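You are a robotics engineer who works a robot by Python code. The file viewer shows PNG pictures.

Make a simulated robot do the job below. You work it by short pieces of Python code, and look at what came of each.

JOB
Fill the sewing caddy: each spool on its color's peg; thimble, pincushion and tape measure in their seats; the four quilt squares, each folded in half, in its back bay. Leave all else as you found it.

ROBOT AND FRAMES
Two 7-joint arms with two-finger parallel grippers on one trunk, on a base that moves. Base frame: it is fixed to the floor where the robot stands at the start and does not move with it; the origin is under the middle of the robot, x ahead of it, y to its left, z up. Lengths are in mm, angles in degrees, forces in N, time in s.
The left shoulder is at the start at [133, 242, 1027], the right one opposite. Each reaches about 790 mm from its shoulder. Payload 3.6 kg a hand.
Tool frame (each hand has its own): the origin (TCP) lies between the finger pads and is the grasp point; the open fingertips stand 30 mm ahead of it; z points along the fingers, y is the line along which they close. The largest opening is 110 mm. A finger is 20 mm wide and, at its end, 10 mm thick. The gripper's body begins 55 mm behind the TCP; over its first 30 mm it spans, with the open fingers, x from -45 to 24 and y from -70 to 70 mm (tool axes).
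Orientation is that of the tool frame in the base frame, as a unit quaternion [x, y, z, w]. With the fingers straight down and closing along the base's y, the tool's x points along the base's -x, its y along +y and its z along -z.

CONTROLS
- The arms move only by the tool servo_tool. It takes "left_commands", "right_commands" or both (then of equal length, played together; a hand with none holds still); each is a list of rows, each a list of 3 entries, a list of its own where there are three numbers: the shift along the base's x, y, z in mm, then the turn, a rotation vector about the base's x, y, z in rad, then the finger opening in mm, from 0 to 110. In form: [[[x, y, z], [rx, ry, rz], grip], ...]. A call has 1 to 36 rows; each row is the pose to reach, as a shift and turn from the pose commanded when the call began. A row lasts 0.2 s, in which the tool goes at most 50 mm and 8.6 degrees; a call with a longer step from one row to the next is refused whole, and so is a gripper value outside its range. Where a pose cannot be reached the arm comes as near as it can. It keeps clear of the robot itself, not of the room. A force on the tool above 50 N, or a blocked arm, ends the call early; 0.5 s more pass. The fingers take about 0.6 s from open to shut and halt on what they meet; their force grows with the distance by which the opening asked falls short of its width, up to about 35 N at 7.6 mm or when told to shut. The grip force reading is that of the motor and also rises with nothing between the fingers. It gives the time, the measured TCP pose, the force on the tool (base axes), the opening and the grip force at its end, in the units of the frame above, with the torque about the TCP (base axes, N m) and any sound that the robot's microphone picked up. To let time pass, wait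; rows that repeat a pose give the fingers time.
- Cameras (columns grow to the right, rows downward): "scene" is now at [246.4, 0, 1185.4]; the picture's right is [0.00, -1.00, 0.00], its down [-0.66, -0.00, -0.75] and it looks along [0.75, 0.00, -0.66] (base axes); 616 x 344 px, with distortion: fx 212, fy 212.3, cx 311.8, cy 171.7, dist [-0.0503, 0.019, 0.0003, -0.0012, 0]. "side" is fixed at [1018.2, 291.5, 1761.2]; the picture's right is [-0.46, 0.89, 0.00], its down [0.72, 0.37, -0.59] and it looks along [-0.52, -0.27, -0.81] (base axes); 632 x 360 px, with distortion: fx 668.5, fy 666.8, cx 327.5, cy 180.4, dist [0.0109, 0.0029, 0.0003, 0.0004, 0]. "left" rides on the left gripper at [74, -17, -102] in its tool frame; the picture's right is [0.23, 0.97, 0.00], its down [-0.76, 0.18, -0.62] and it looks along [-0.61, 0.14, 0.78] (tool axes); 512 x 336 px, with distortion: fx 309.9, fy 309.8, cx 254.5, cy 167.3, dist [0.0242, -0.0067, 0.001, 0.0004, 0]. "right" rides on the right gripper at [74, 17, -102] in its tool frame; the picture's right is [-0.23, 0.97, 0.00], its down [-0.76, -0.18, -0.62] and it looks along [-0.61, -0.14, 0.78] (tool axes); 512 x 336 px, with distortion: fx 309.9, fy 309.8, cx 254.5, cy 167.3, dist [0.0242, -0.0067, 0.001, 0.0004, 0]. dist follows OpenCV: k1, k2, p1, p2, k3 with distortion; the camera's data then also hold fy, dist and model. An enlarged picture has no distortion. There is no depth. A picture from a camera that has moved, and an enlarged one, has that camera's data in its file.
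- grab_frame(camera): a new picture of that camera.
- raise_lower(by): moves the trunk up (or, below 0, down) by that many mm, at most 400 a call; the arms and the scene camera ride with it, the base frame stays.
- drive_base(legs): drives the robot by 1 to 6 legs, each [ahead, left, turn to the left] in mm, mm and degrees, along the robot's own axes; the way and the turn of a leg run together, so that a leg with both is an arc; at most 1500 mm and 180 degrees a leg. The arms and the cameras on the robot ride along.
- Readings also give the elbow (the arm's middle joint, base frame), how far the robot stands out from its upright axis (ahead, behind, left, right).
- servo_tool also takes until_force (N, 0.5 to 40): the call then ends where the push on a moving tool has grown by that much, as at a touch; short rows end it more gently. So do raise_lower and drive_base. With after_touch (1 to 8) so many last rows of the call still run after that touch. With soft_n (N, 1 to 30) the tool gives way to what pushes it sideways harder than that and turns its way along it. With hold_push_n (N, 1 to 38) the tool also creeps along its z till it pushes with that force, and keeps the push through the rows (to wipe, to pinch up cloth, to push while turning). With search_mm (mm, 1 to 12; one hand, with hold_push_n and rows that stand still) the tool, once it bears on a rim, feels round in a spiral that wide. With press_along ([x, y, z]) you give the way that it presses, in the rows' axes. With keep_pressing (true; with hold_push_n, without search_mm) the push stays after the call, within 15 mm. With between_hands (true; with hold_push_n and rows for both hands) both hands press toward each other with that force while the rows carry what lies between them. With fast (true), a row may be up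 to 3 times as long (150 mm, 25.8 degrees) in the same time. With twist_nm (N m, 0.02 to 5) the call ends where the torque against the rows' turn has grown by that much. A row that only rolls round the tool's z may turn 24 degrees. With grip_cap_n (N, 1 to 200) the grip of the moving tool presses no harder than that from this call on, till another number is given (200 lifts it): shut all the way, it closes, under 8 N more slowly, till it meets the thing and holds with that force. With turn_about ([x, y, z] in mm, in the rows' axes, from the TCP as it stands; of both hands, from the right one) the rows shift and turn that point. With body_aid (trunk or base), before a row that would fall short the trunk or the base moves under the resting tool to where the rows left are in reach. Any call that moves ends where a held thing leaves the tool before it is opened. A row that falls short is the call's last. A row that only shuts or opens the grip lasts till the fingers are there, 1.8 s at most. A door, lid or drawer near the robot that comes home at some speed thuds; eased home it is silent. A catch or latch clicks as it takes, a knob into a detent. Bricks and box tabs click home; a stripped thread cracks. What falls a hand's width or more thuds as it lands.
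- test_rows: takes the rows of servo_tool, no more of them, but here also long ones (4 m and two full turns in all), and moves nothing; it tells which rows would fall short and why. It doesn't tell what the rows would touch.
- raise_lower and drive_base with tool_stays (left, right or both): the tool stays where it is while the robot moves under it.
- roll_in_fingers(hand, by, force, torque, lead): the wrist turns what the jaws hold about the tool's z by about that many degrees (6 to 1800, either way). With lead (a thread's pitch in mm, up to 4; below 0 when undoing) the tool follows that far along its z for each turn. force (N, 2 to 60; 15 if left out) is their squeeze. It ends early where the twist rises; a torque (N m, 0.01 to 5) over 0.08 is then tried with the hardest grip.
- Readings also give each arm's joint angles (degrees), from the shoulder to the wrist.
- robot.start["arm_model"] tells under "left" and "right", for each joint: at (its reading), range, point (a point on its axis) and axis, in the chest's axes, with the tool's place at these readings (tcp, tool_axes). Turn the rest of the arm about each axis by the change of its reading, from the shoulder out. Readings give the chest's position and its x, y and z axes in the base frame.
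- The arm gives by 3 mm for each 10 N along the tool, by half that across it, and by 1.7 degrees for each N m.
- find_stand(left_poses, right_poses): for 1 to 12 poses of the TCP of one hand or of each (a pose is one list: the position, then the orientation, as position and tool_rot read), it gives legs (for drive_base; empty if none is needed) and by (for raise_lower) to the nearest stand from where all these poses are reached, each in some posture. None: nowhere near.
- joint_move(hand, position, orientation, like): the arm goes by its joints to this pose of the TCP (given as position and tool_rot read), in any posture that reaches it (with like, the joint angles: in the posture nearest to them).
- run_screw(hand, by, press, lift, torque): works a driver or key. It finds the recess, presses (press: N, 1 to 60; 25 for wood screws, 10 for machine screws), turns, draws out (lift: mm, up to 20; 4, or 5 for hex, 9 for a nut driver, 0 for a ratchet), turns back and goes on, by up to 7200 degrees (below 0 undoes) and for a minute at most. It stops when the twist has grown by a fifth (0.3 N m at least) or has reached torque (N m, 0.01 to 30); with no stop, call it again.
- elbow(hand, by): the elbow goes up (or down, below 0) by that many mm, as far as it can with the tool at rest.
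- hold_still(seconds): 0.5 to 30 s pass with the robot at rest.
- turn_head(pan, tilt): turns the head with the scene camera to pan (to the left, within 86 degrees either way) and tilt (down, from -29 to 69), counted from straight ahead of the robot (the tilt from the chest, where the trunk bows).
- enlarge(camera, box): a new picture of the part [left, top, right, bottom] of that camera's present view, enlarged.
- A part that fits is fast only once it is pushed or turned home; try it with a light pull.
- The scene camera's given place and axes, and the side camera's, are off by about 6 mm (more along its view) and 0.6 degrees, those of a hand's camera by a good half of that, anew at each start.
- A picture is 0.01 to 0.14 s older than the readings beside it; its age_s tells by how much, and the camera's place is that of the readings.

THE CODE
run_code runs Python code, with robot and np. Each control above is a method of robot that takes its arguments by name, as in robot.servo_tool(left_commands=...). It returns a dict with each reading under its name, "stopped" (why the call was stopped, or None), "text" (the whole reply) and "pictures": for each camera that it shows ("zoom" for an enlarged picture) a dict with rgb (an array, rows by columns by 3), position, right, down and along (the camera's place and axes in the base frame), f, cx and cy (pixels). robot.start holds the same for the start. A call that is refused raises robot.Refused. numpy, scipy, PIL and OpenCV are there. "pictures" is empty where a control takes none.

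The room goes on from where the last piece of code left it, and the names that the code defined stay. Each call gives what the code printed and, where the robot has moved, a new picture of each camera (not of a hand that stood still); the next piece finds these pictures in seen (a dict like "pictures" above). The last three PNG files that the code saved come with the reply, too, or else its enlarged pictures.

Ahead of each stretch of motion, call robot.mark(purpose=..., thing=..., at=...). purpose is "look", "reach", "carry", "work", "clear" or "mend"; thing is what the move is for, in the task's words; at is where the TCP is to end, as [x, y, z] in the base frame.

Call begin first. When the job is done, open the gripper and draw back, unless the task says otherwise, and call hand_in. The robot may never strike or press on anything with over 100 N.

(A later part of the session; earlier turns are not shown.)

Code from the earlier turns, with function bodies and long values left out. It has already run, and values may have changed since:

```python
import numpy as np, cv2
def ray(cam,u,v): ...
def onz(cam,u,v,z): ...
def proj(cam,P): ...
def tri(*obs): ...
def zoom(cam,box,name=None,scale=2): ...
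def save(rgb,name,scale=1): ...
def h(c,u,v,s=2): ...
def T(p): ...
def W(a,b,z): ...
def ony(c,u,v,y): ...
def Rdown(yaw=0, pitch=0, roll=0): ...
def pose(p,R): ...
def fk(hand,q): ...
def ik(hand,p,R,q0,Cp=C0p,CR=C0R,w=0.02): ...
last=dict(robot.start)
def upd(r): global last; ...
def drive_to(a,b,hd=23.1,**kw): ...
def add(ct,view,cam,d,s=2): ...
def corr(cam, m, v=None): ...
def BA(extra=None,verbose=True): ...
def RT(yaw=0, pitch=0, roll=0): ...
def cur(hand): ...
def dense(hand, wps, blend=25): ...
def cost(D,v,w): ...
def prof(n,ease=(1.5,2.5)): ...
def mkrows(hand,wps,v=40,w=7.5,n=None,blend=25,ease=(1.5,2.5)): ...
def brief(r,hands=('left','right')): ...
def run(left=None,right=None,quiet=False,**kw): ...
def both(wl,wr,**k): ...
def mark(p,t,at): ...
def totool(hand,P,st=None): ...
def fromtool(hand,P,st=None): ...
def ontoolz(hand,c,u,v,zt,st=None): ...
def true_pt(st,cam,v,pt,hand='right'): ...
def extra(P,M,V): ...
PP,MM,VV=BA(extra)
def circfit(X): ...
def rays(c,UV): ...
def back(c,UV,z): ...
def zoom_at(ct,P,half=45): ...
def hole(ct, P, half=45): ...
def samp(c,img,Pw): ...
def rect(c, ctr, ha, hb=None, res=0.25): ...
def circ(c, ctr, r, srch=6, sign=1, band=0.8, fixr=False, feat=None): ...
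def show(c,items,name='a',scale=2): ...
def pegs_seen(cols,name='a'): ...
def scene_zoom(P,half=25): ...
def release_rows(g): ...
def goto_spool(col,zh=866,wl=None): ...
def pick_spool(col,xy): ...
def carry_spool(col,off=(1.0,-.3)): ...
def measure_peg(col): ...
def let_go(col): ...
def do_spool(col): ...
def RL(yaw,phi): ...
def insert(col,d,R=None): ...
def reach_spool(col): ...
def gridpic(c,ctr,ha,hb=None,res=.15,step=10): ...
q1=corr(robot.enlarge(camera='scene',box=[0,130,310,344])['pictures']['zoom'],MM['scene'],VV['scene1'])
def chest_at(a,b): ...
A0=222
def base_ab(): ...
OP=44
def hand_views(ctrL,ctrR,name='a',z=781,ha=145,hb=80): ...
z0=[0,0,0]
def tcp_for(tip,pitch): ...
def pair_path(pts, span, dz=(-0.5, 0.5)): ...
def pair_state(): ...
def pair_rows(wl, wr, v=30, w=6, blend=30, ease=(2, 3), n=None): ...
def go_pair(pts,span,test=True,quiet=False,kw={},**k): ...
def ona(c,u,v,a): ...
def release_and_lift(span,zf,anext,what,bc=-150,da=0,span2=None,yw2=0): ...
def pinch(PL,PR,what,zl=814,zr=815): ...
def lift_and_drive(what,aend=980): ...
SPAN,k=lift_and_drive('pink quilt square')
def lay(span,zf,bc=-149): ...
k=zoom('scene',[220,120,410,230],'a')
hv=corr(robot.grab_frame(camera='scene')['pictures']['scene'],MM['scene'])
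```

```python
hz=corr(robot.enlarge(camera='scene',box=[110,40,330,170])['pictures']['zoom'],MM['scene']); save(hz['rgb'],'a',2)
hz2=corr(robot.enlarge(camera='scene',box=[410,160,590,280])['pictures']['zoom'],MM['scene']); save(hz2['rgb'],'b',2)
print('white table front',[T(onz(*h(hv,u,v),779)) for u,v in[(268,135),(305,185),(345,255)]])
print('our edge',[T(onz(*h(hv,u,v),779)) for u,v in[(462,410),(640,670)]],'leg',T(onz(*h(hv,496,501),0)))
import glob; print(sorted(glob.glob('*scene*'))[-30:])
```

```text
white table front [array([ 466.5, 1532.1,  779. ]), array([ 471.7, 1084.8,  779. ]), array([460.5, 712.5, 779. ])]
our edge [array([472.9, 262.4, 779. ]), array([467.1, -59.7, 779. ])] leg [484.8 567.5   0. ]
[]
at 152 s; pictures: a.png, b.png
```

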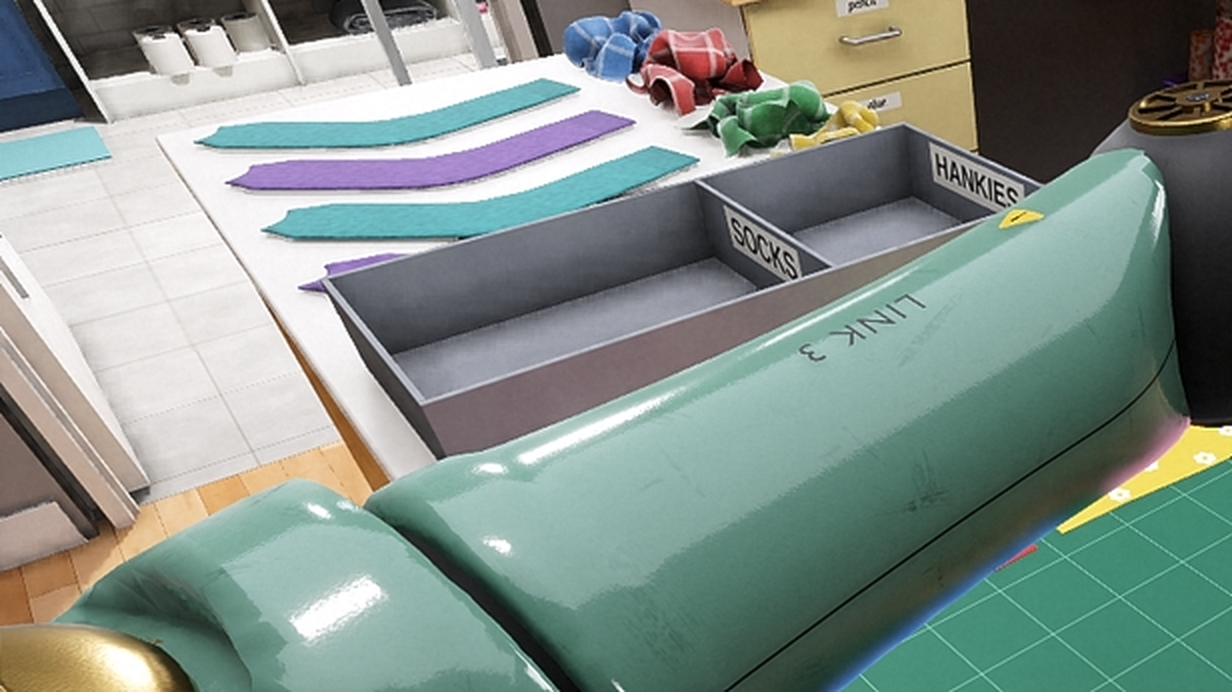

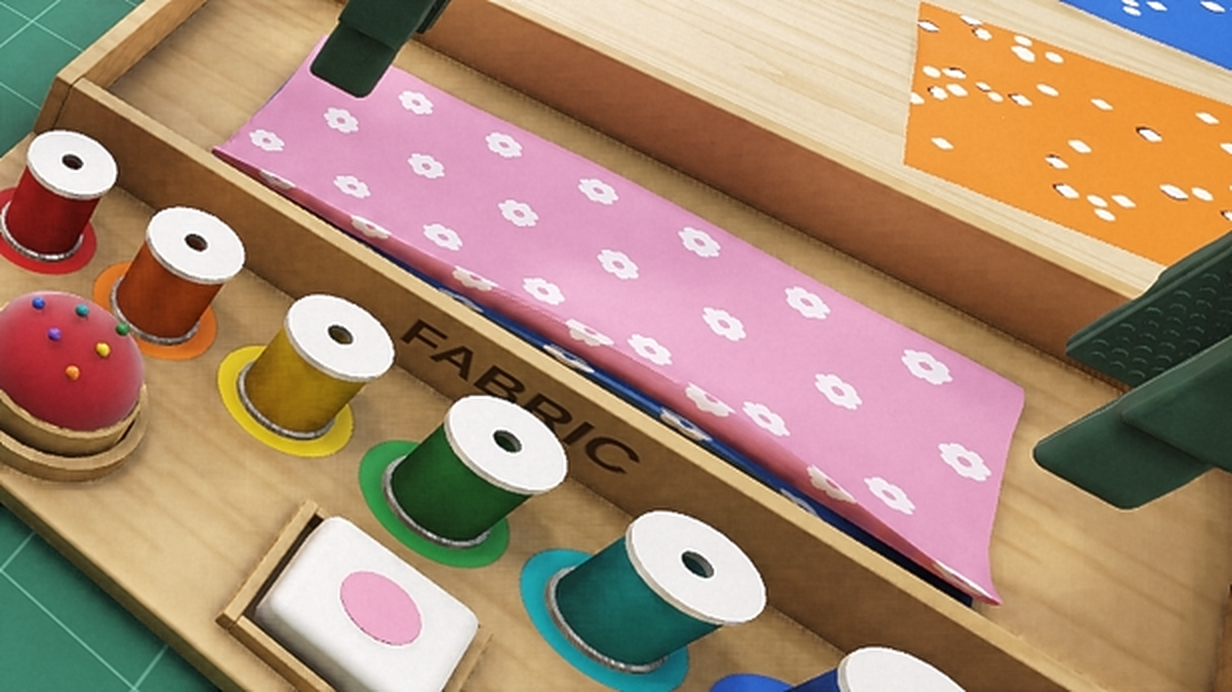

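```python
kf=corr(k,MM['scene'])
hl=corr(robot.enlarge(camera='left',box=[130,0,430,210])['pictures']['zoom'],MM['left']); save(hl['rgb'],'a',2)
hr=corr(robot.enlarge(camera='right',box=[130,0,430,210])['pictures']['zoom'],MM['right']); save(hr['rgb'],'b',2)
for nm,f,s in[('fold4',(610,368),(590,330)),('fold5',(697,366),(710,397)),('row1 4',(576,352),(545,291)),('row1 5',(656,350),(650,349)),('row2',(608,300),(618,264)),('row3',(642,252),(699,242)),('corner L',(294,400),(214,150)),('corner R',(890,384),(1001,602))]:
    p,e=tri(h(kf,*f),h(hz2,*s)); print(nm,T(p),e)
p,e=tri(h(corr(q1,np.zeros(6)),0,0),h(hz,424,403)) 
def onb(c,u,v,b):
    o,d=ray(c,u,v); o=T(o); d=T(d); return o+d*(b-o[1])/d[1]
print('bin near rim if at b',[onb(*h(hz,424,403),b) for b in(620,630,640,650)])
```

```text
fold4 [ 863.5 -156.4  815.8] [0.9, 0.9]
fold5 [ 866.3 -192.8  814.1] [1.2, 1.2]
row1 4 [ 892.5 -142.   797.5] [0.1, 0.1]
row1 5 [ 898.  -177.7  793.4] [0.4, 0.4]
row2 [ 933.3 -156.7  793. ] [0.2, 0.2]
row3 [ 966.3 -173.6  795.5] [0.3, 0.3]
corner L [854.4 -24.8 807. ] [0.1, 0.1]
corner R [ 860.2 -273.8  807.5] [0.6, 0.6]
bin near rim if at b [array([499.1, 620. , 853.2]), array([500. , 630. , 848.5]), array([501. , 640. , 843.8]), array([502. , 650. , 839.1])]
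at 152 s; pictures: a.png, b.png
```

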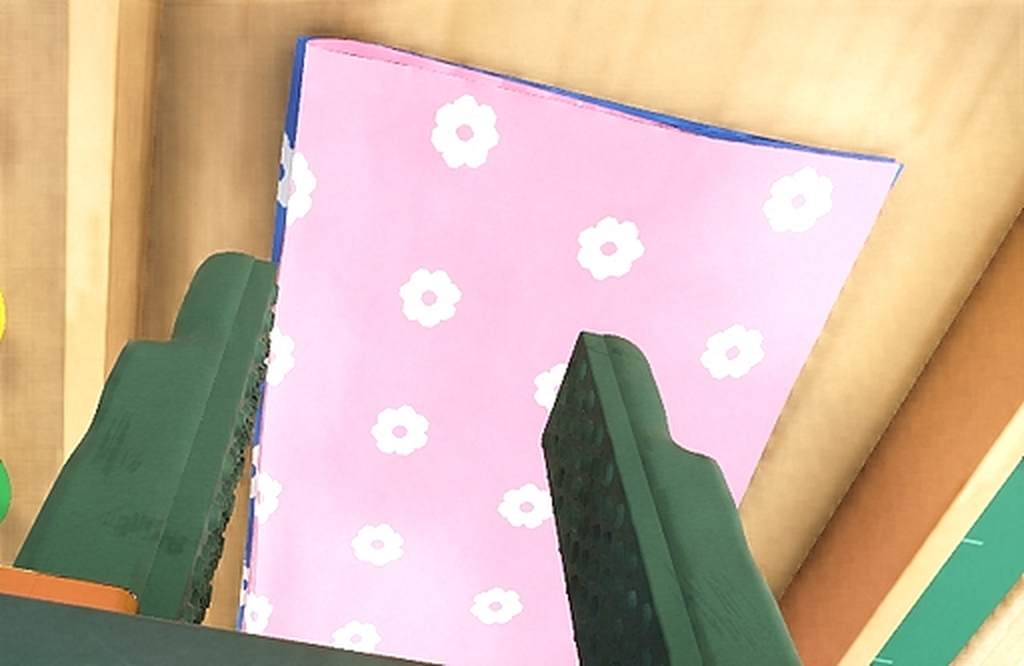

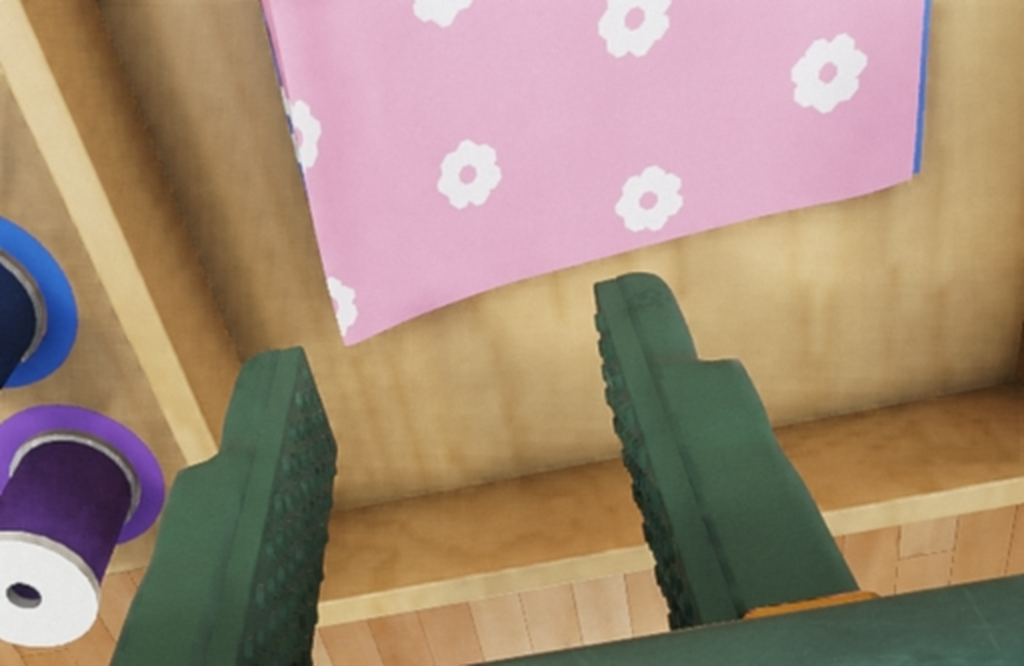

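```python
PL=np.array([896,569.]); PR=np.array([888,364.])
mark('reach','yellow quilt square',[*PR,813])
upd(robot.turn_head(pan=0,tilt=41.1))
r=drive_to(220,440); brief(r); print(base_ab(),r['robot x, y, heading'])
hand_views(PL,PR)
k=corr(robot.enlarge(camera='scene',box=[170,120,430,344])['pictures']['zoom'],MM['scene']); save(gridpic(k,[755,470,781],290,180,res=.5,step=20),'b')
```

```text
left T [881.3 543.3 897.6] F [-0.6 -0.3  0.1] w 42.9 gf 0.0 q [111.4, 14.7, -82.7, 59.9, 130.3, -121.5, -2.5]
right T [884.9 336.5 898.5] F [-0.2  0.2  0.2] w 42.9 gf 0.1 q [121.4, 11.6, -103.3, 57.3, -107.7, 106.8, -80.5]
t 156.8 stopped None []
[216.6 430.4] [30.4, 480.9, 23.4]
at 157 s; pictures: scene, right, left, side, a.png, b.png
```

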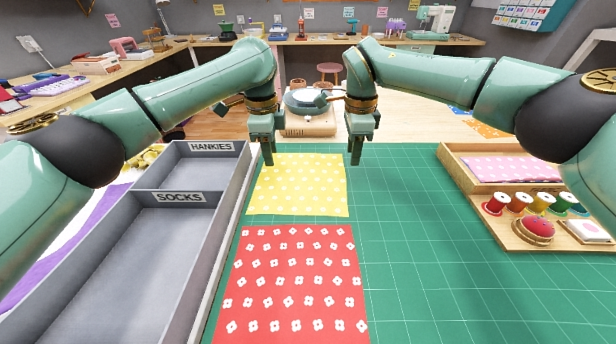

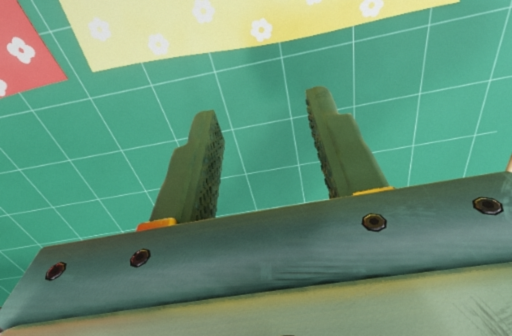

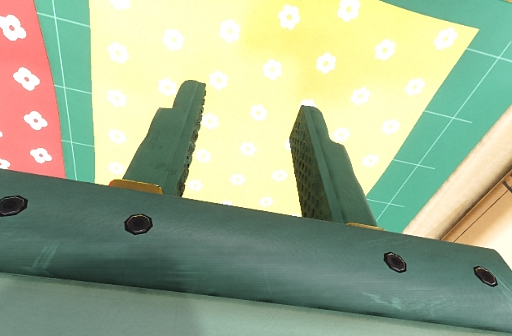

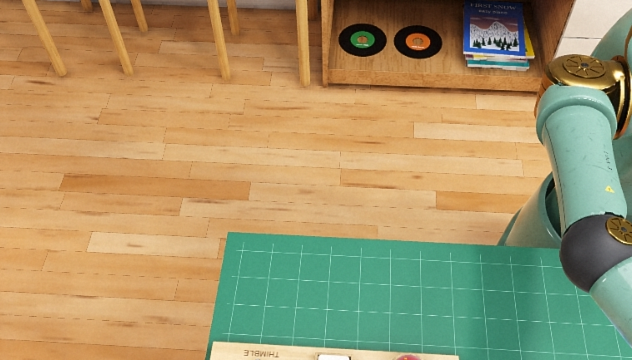

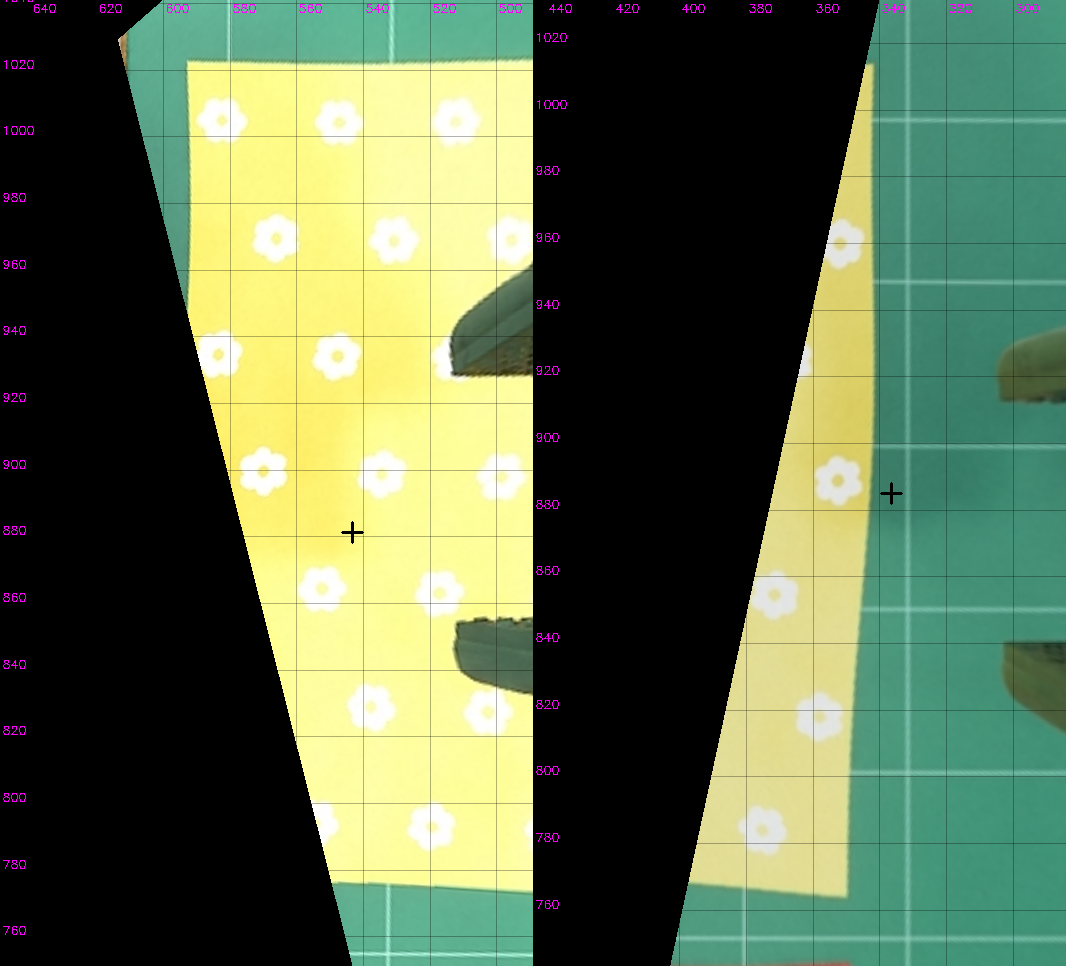

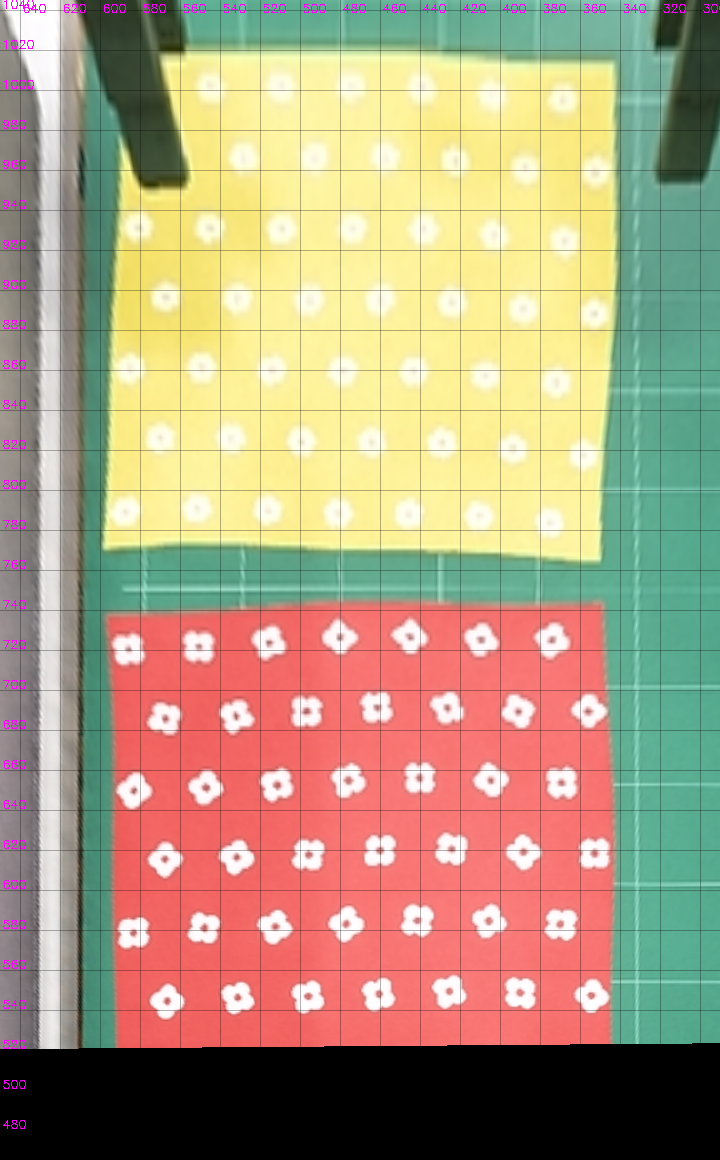

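```python
sc=corr(seen['scene'],MM['scene'])
p1,e1=tri((sc,173,141),h(hz,903,123)); p2,e2=tri((sc,129,190),h(hz,697,181)); print(T(p1),e1,T(p2),e2); zr=max(p1[2],p2[2])
print('near rim',T(onz(sc,221,191,zr)),T(onz(sc,246,141,zr)))
assert zr<872
r=pinch(np.array([899.3,572.]),np.array([889.7,366.]),'yellow quilt square',zl=813,zr=815.5)
zoom('left',[100,0,420,210],'a'); zoom('right',[100,0,420,210],'b'); k=zoom('scene',[200,130,400,240],'c')
```

```text
[992.1 861.  846.8] [0.1, 0.1] [789.2 864.4 844.2] [0.3, 0.3]
near rim [785.  642.1 846.8] [988.4 634.6 846.8]
left T [899.7 572.9 813.3] F [-0.1 -0.1  0.2] w 42.9 gf 0.0 q [101.5, 15.6, -80.3, 55.4, 117.3, -113.0, -17.2]
right T [889.5 367.  816.2] F [-0.4  0.5  0. ] w 42.9 gf 0.0 q [112.1, 6.3, -103.3, 52.2, -109.5, 98.6, -72.6]
t 158.5 stopped None ["left joints allow a turn about the tool's z of: [160.0, -200.0]", "right joints allow a turn about the tool's z of: [260.0, -100.0]"]
left T [899.1 572.5 810.9] F [-1.1  0.2  6.5] w 42.9 gf 0.1 q [101.2, 15.5, -80.2, 55.2, 116.9, -112.7, -17.5]
right T [889.9 366.7 814.6] F [1.  0.3 5. ] w 42.9 gf 0.0 q [111.8, 6.2, -103.3, 51.7, -109.5, 98.4, -72.8]
t 159.4 stopped None ["left joints allow a turn about the tool's z of: [160.0, -200.0]", "right joints allow a turn about the tool's z of: [250.0, -100.0]"]
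left T [898.8 572.3 810.9] F [-0.9 -1.   4.5] w 1.9 gf 35.3 q [101.1, 15.6, -80.1, 55.5, 116.7, -112.6, -17.4]
right T [889.6 367.  814.5] F [-1.2 -0.3  7.6] w 2.2 gf 35.4 q [111.8, 6.1, -103.4, 51.6, -109.4, 98.5, -72.8]
t 161.8 stopped None ["left joints allow a turn about the tool's z of: [160.0, -200.0]", "right joints allow a turn about the tool's z of: [250.0, -100.0]"]
at 162 s; pictures: scene, right, left, side, a.png, b.png, c.png
```

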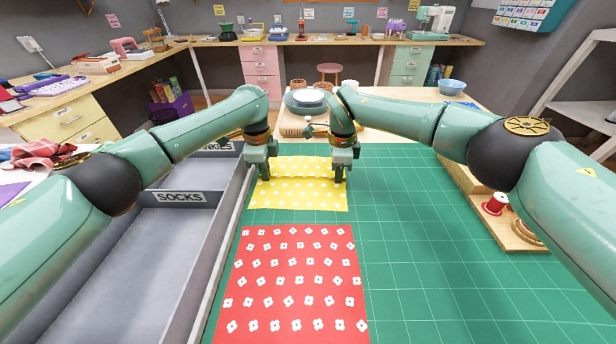

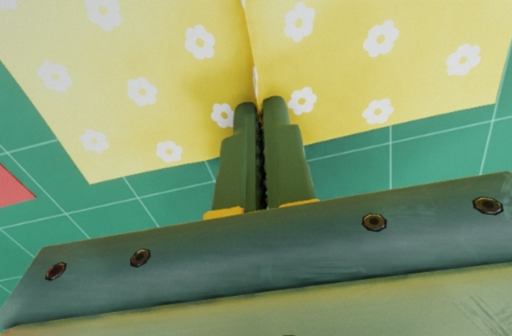

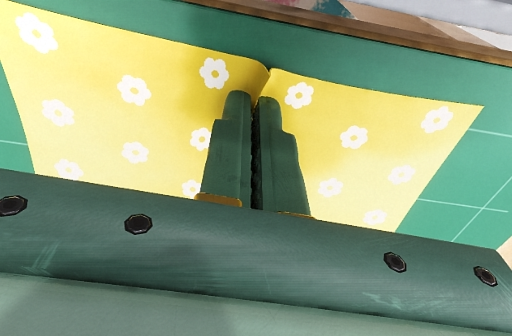

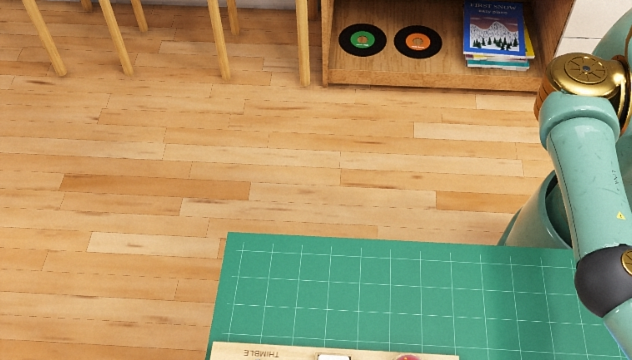

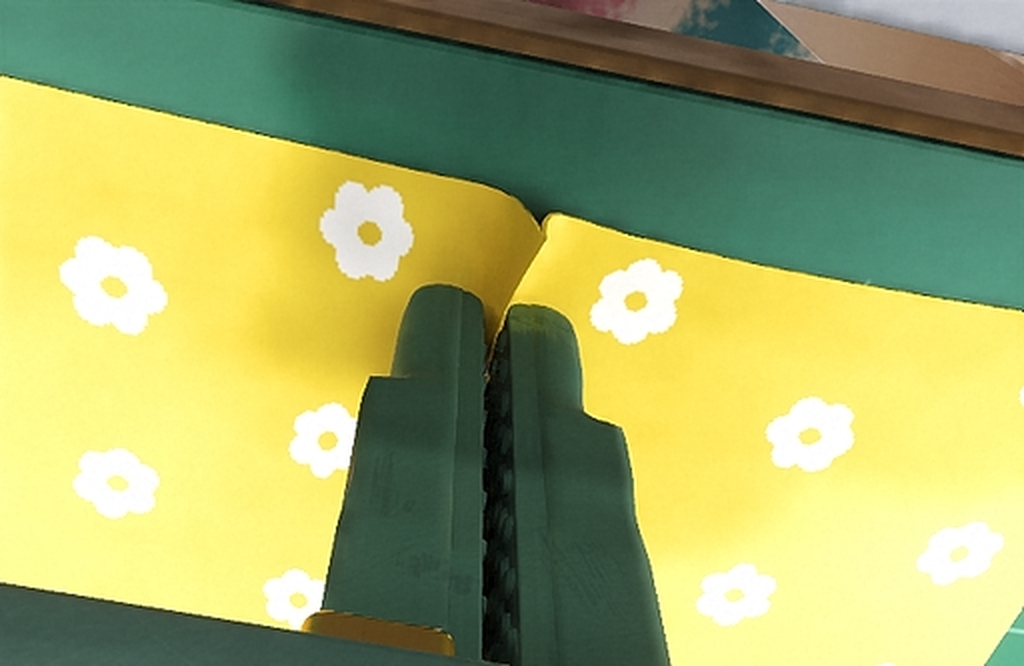

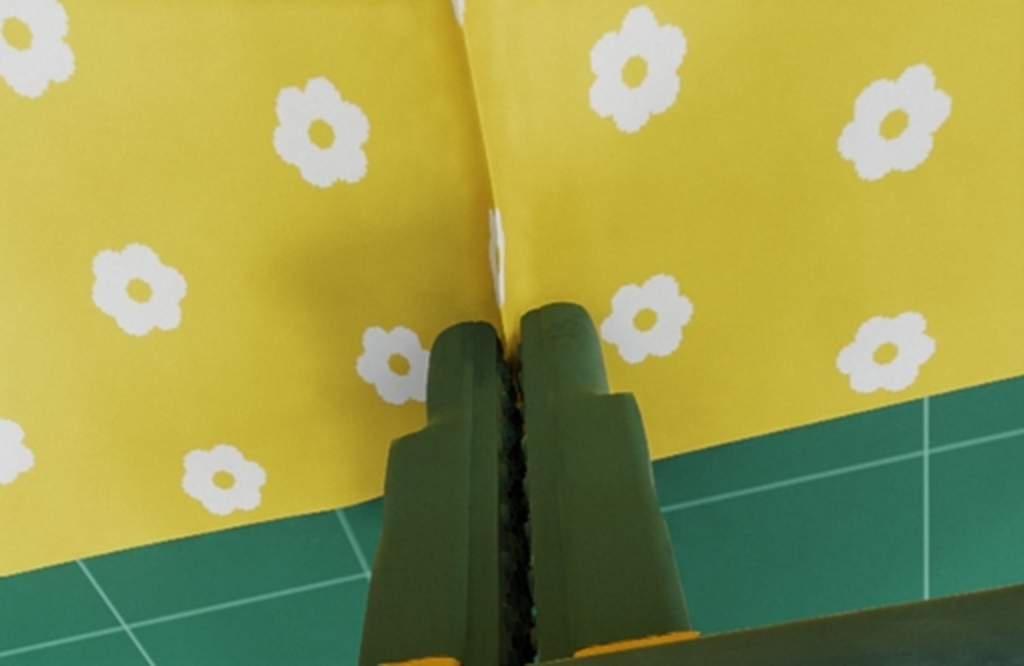

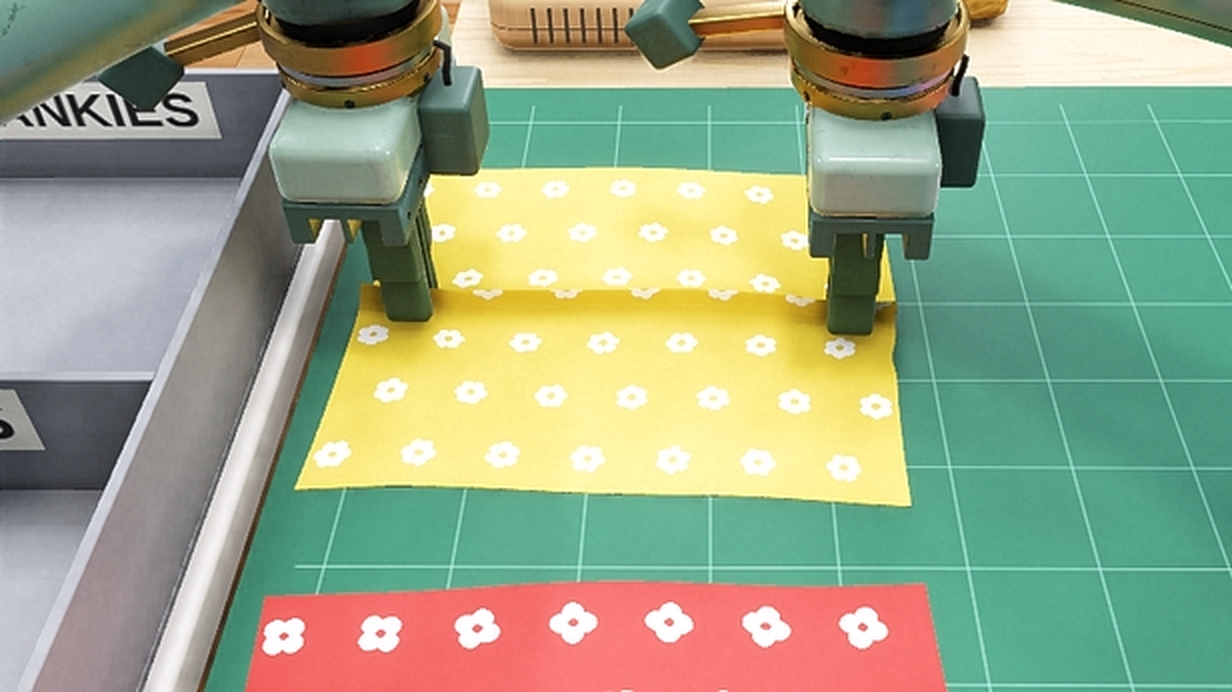

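```python
SPAN,k=lift_and_drive('yellow quilt square',aend=972)
```

```text
[894.2 469.6 812.7] 205.46573923649655 -2.5570099279008045
left T [969.2 -36.  992.3] F [-0.4 -1.  -0.1] w 1.9 gf 35.0 q [117.6, 6.9, -75.5, 45.7, 107.5, -109.9, -17.3]
right T [ 968.1 -242.8  992.8] F [-0.4  1.1  0.3] w 1.9 gf 34.7 q [128.0, 9.0, -101.9, 48.3, -112.3, 95.1, -79.3]
t 168.1 stopped None []
[ 230.3 -141.4] [267.3, -39.7, 23.9]
at 168 s; pictures: scene, right, left, side, c.png, a.png, b.png
```

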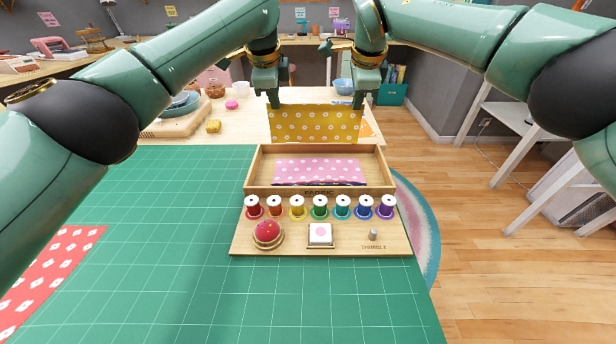

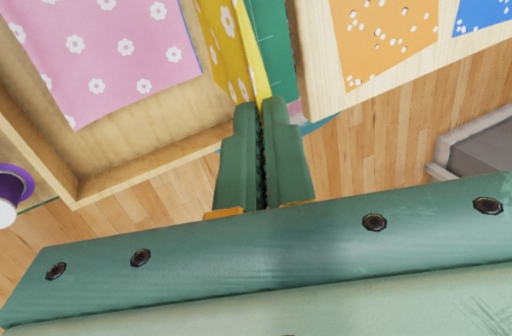

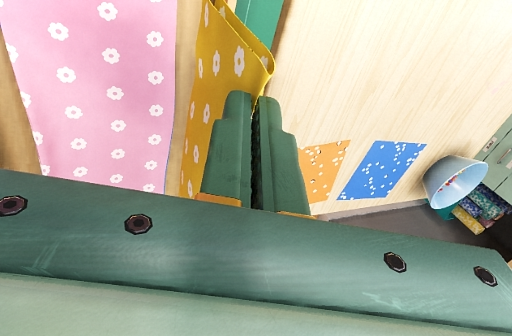

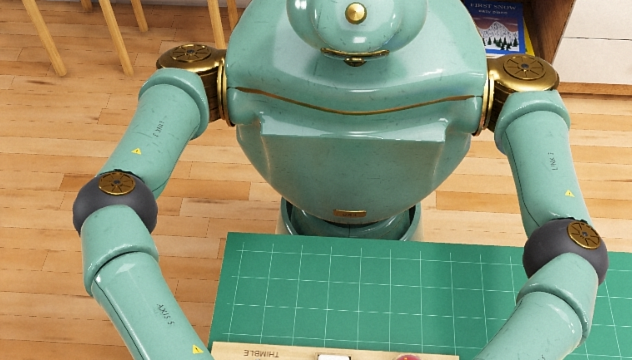

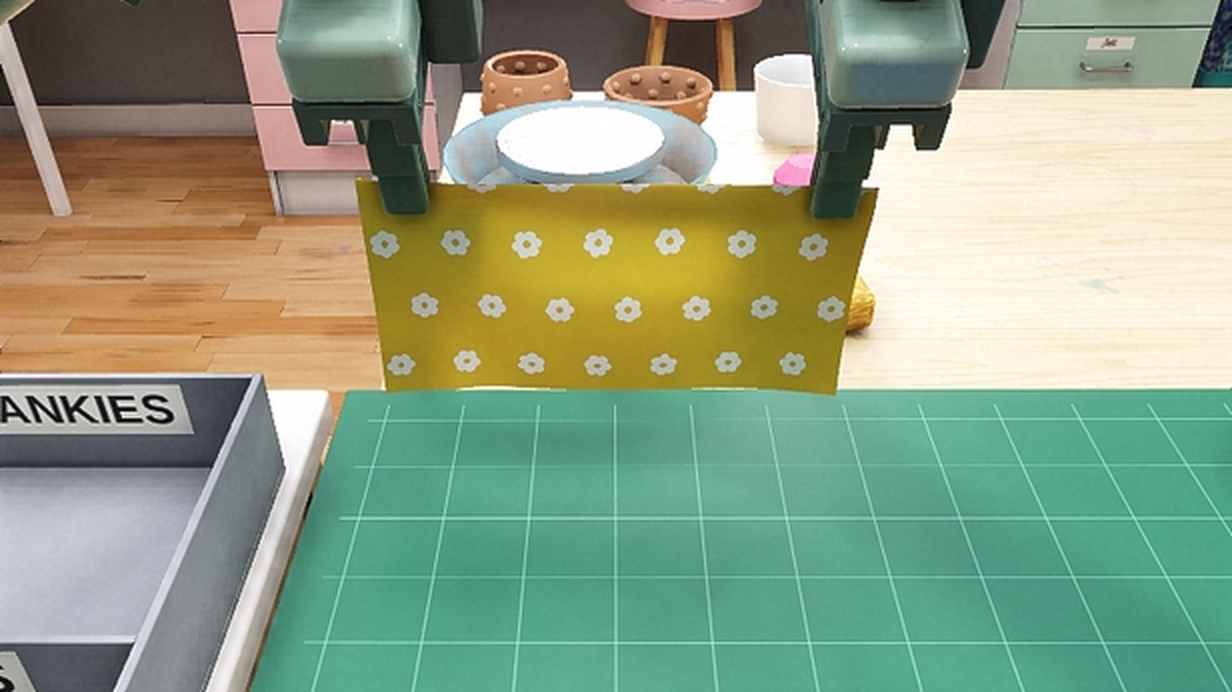

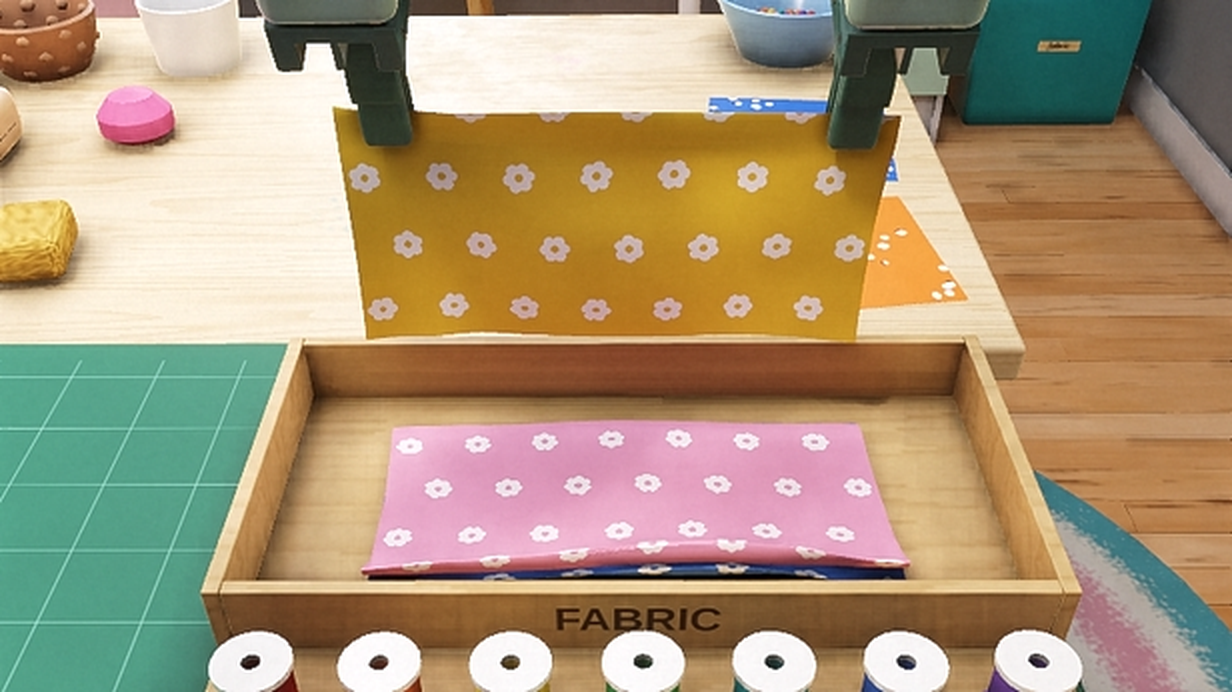

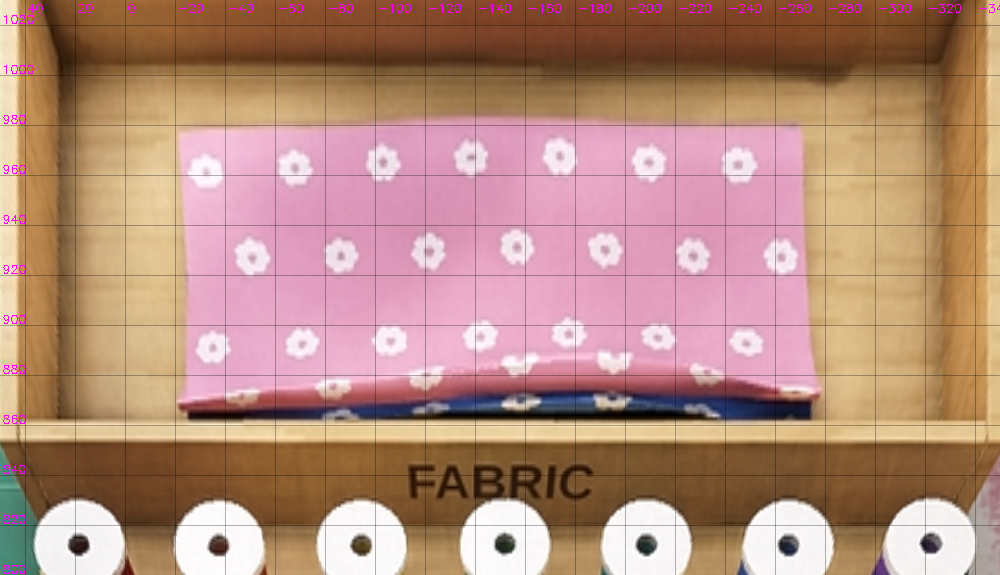

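```python
def lay2(span,zf,aend,zend,bc=-149):
    pts=[(aend+112,bc,zf+122,23,0,0),(aend+86,bc,zf+101,24,0,0),(aend+50,bc,zf+72,25,0,0),(aend+19,bc,zf+42,25,0,0),(aend,bc,zend,25,0,0)]
    return go_pair(pts,span,v=17,blend=15,ease=(2,3))
mark('carry','yellow quilt square',[847,-149-SPAN/2,846])
r=lay2(SPAN,799,860,819)
k=zoom('scene',[220,120,410,230],'a'); zoom('left',[0,0,512,230],'b'); zoom('right',[0,0,512,230],'c');
```

```text
left T [846.8 -46.9 845.6] F [-0.5 -0.2  0.1] w 1.9 gf 35.1 q [103.4, 26.2, -85.1, 98.5, 94.7, -103.5, 14.4]
right T [ 847.4 -252.2  846.8] F [-0.2  0.5  0.5] w 1.9 gf 34.9 q [119.7, 29.4, -105.9, 101.3, -131.4, 84.0, -37.5]
t 171.6 stopped None ["left joints allow a turn about the tool's z of: [180.0, -160.0]", "right joints allow a turn about the tool's z of: [230.0, -150.0]"]
at 172 s; pictures: scene, right, left, side, a.png, b.png, c.png
```

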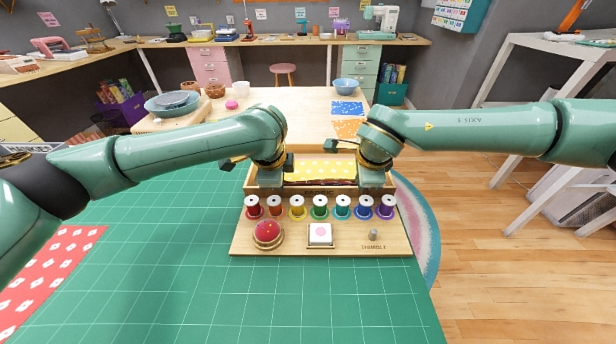

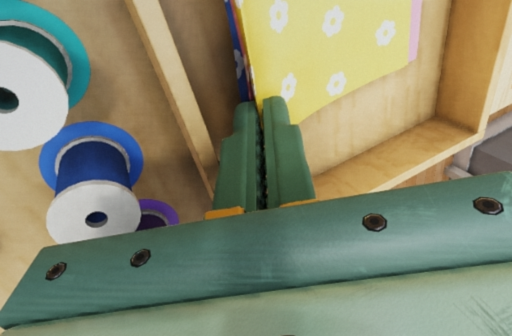

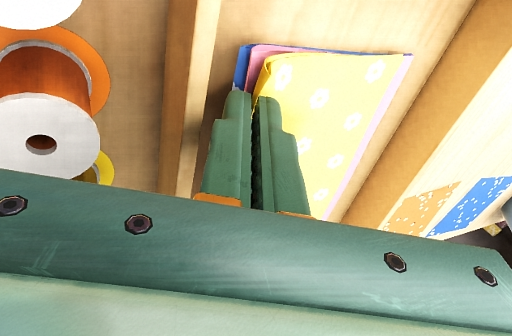

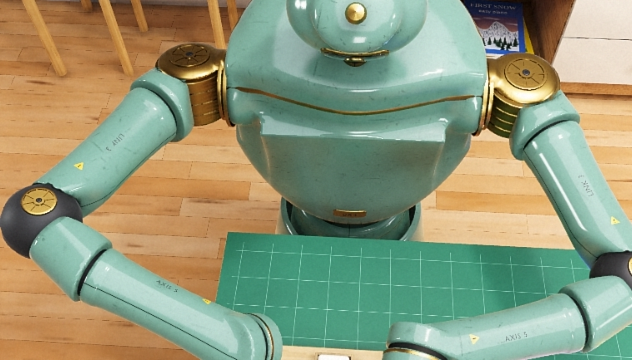

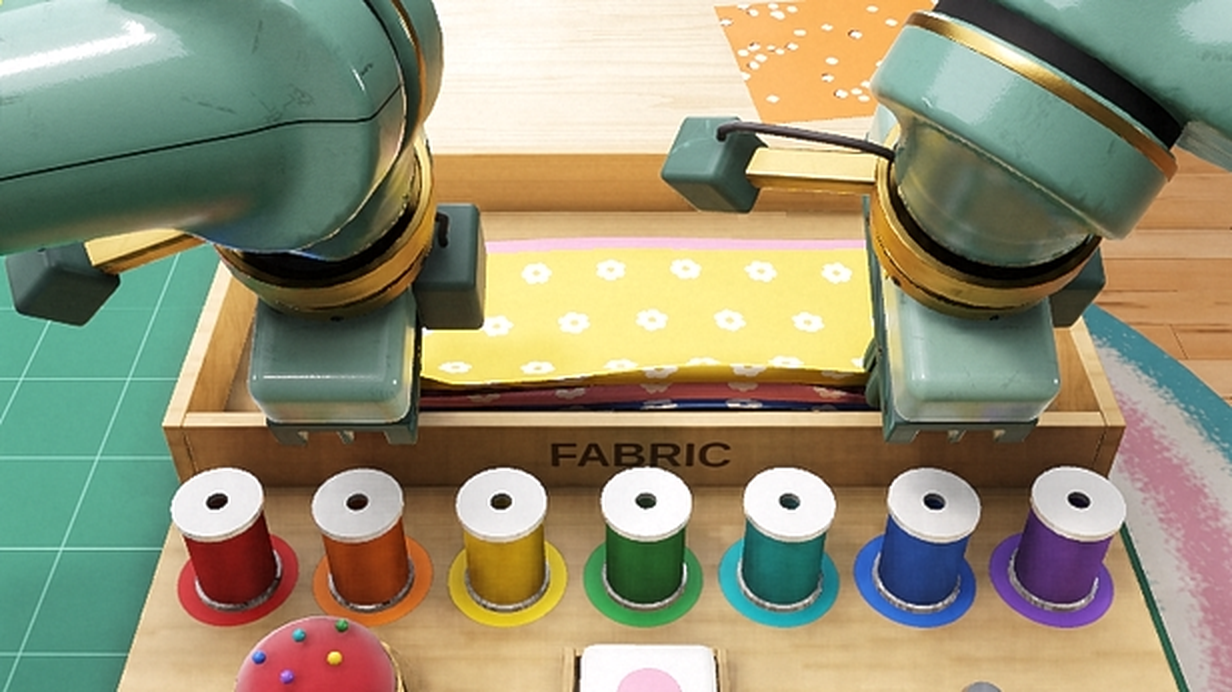

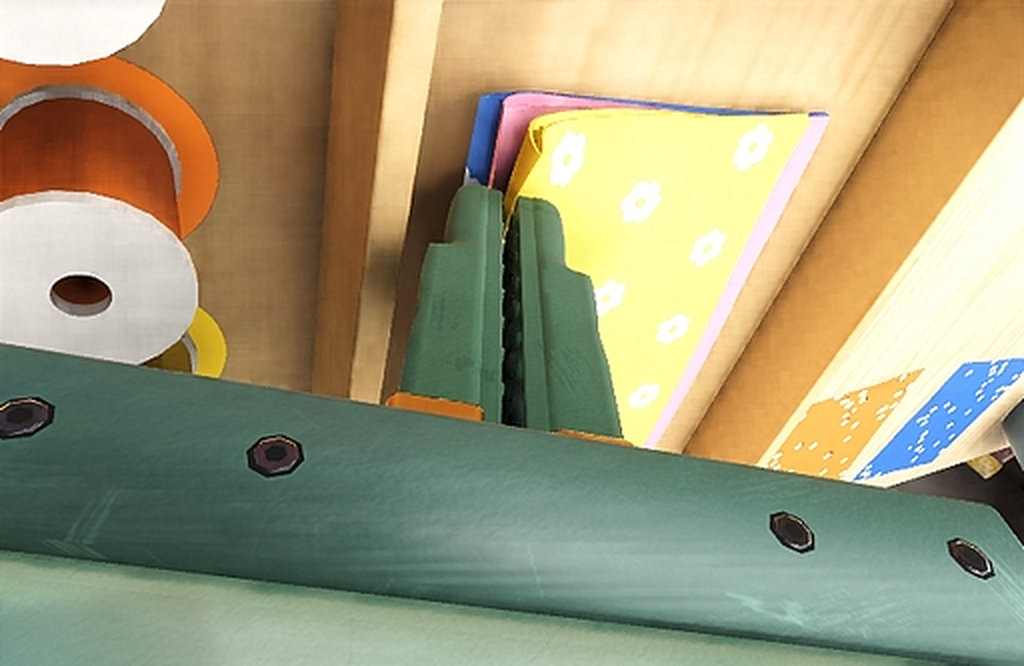

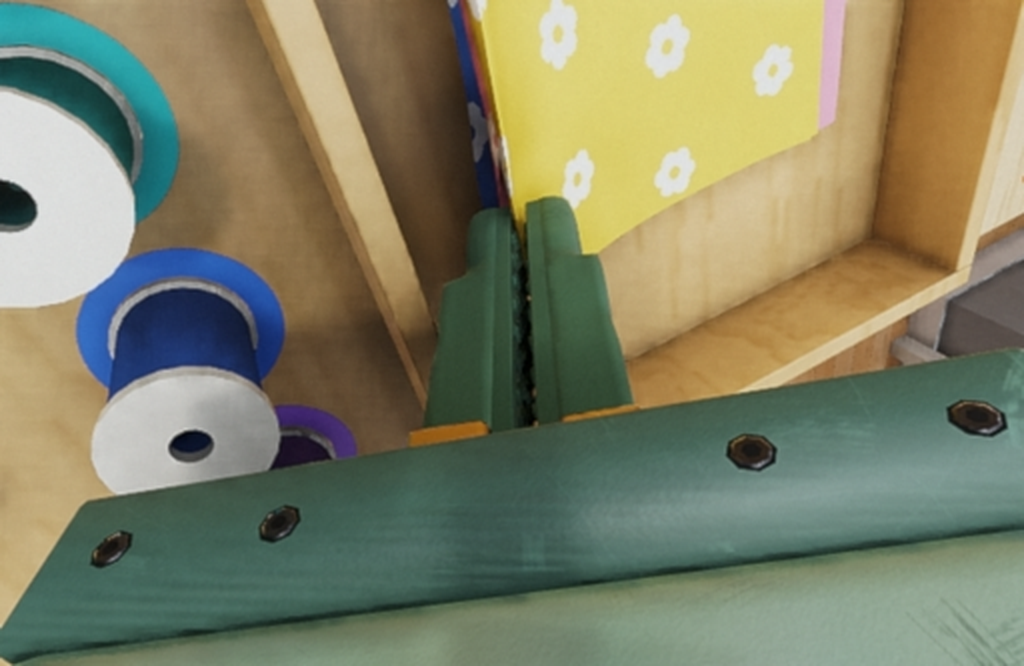

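```python
def release2(span,aend,zend,what,tail,bc=-149,span2=None):
    mark('clear',what,[tail[-1][0],tail[-1][1]-span/2,tail[-1][2]+30])
    run(left=[[z0,z0,14]],right=[[z0,z0,14]],quiet=True)
    wl,wr=pair_path([(aend-3,bc,zend+20,25,0,14),(aend-12,bc,zend+50,22,0,18)],span)
    wl2,wr2=pair_path(tail,span2 or span)
    l,rr=pair_rows(wl+wl2,wr+wr2,v=32,blend=15,ease=(4,3))
    t=robot.test_rows(left_commands=l,right_commands=rr)['text']; assert 'short' not in t,t
    return run(left=l,right=rr)
a0,b0=base_ab()
r=release2(SPAN,860,819,'yellow quilt square',[(617+a0-220,b0+25,870,0,1,OP)],span2=205)
kY=corr(robot.enlarge(camera='scene',box=[235,125,405,220])['pictures']['zoom'],MM['scene']); save(kY['rgb'],'a',2)
```

```text
left T [625.1 -13.4 899.8] F [-0.4 -0.4 -0.1] w 45.1 gf 0.1 q [121.8, 38.6, -90.1, 132.2, 137.7, -108.0, 38.5]
right T [ 629.3 -218.8  900.7] F [-0.3  0.6  0.4] w 44.2 gf 0.0 q [125.5, 29.5, -93.8, 127.4, -107.4, 102.4, -25.6]
t 175.1 stopped None ["left joints allow a turn about the tool's z of: [250.0, -180.0]", "right joints allow a turn about the tool's z of: [230.0, -150.0]"]
at 175 s; pictures: scene, right, left, side, a.png
```

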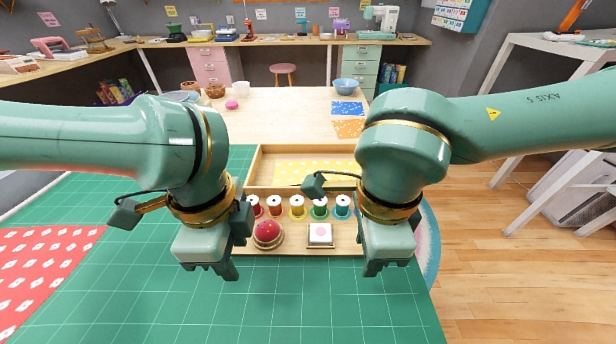

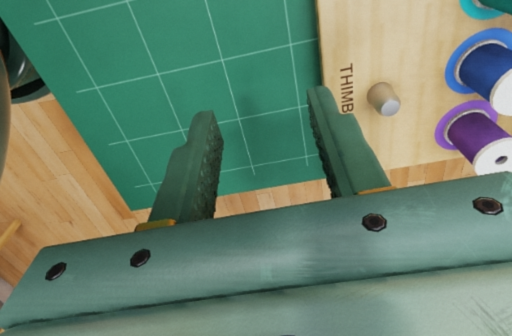

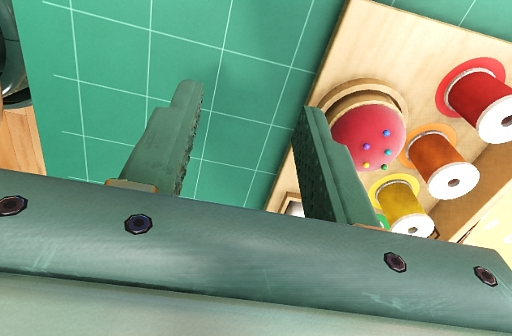

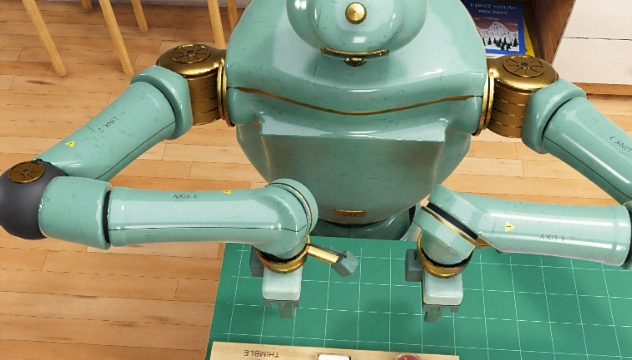

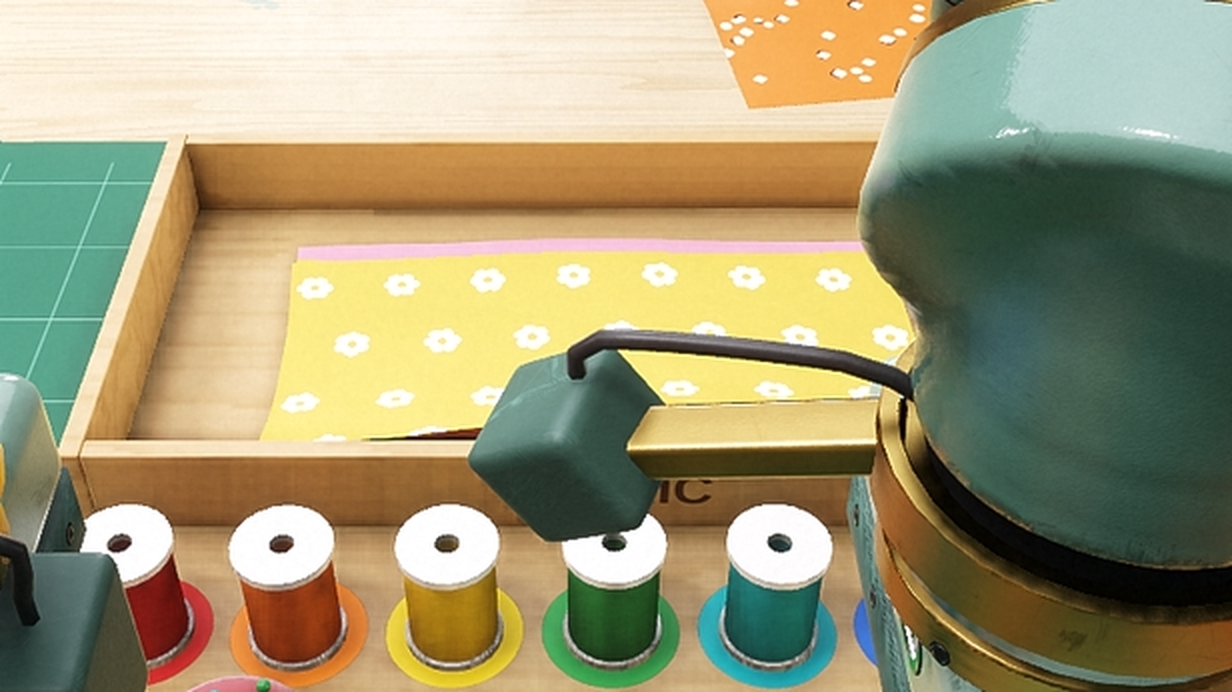

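```python
PL=np.array([616,570.]); PR=np.array([619,366.])
print(T(last['left_elbow']))
mark('reach','red quilt square',[*PR,813])
r=drive_to(218,438); brief(r); print(base_ab(),r['robot x, y, heading'])
hand_views(PL,PR)
kZ=corr(robot.enlarge(camera='scene',box=[430,120,616,230])['pictures']['zoom'],MM['scene']); save(kZ['rgb'],'b',2)
```

```text
[ 611.4  276.3 1088.1]
left T [620.8 541.4 899.9] F [-0.6 -0.3  0.1] w 45.1 gf 0.0 q [121.8, 38.6, -90.1, 132.1, 137.7, -108.0, 38.4]
right T [621.2 335.8 900.8] F [-0.3  0.5  0.4] w 44.2 gf 0.0 q [125.6, 29.5, -93.8, 127.3, -107.4, 102.4, -25.6]
t 178.6 stopped None []
[219.7 422.7] [36.3, 475.0, 22.5]
at 179 s; pictures: scene, right, left, side, a.png, b.png
```

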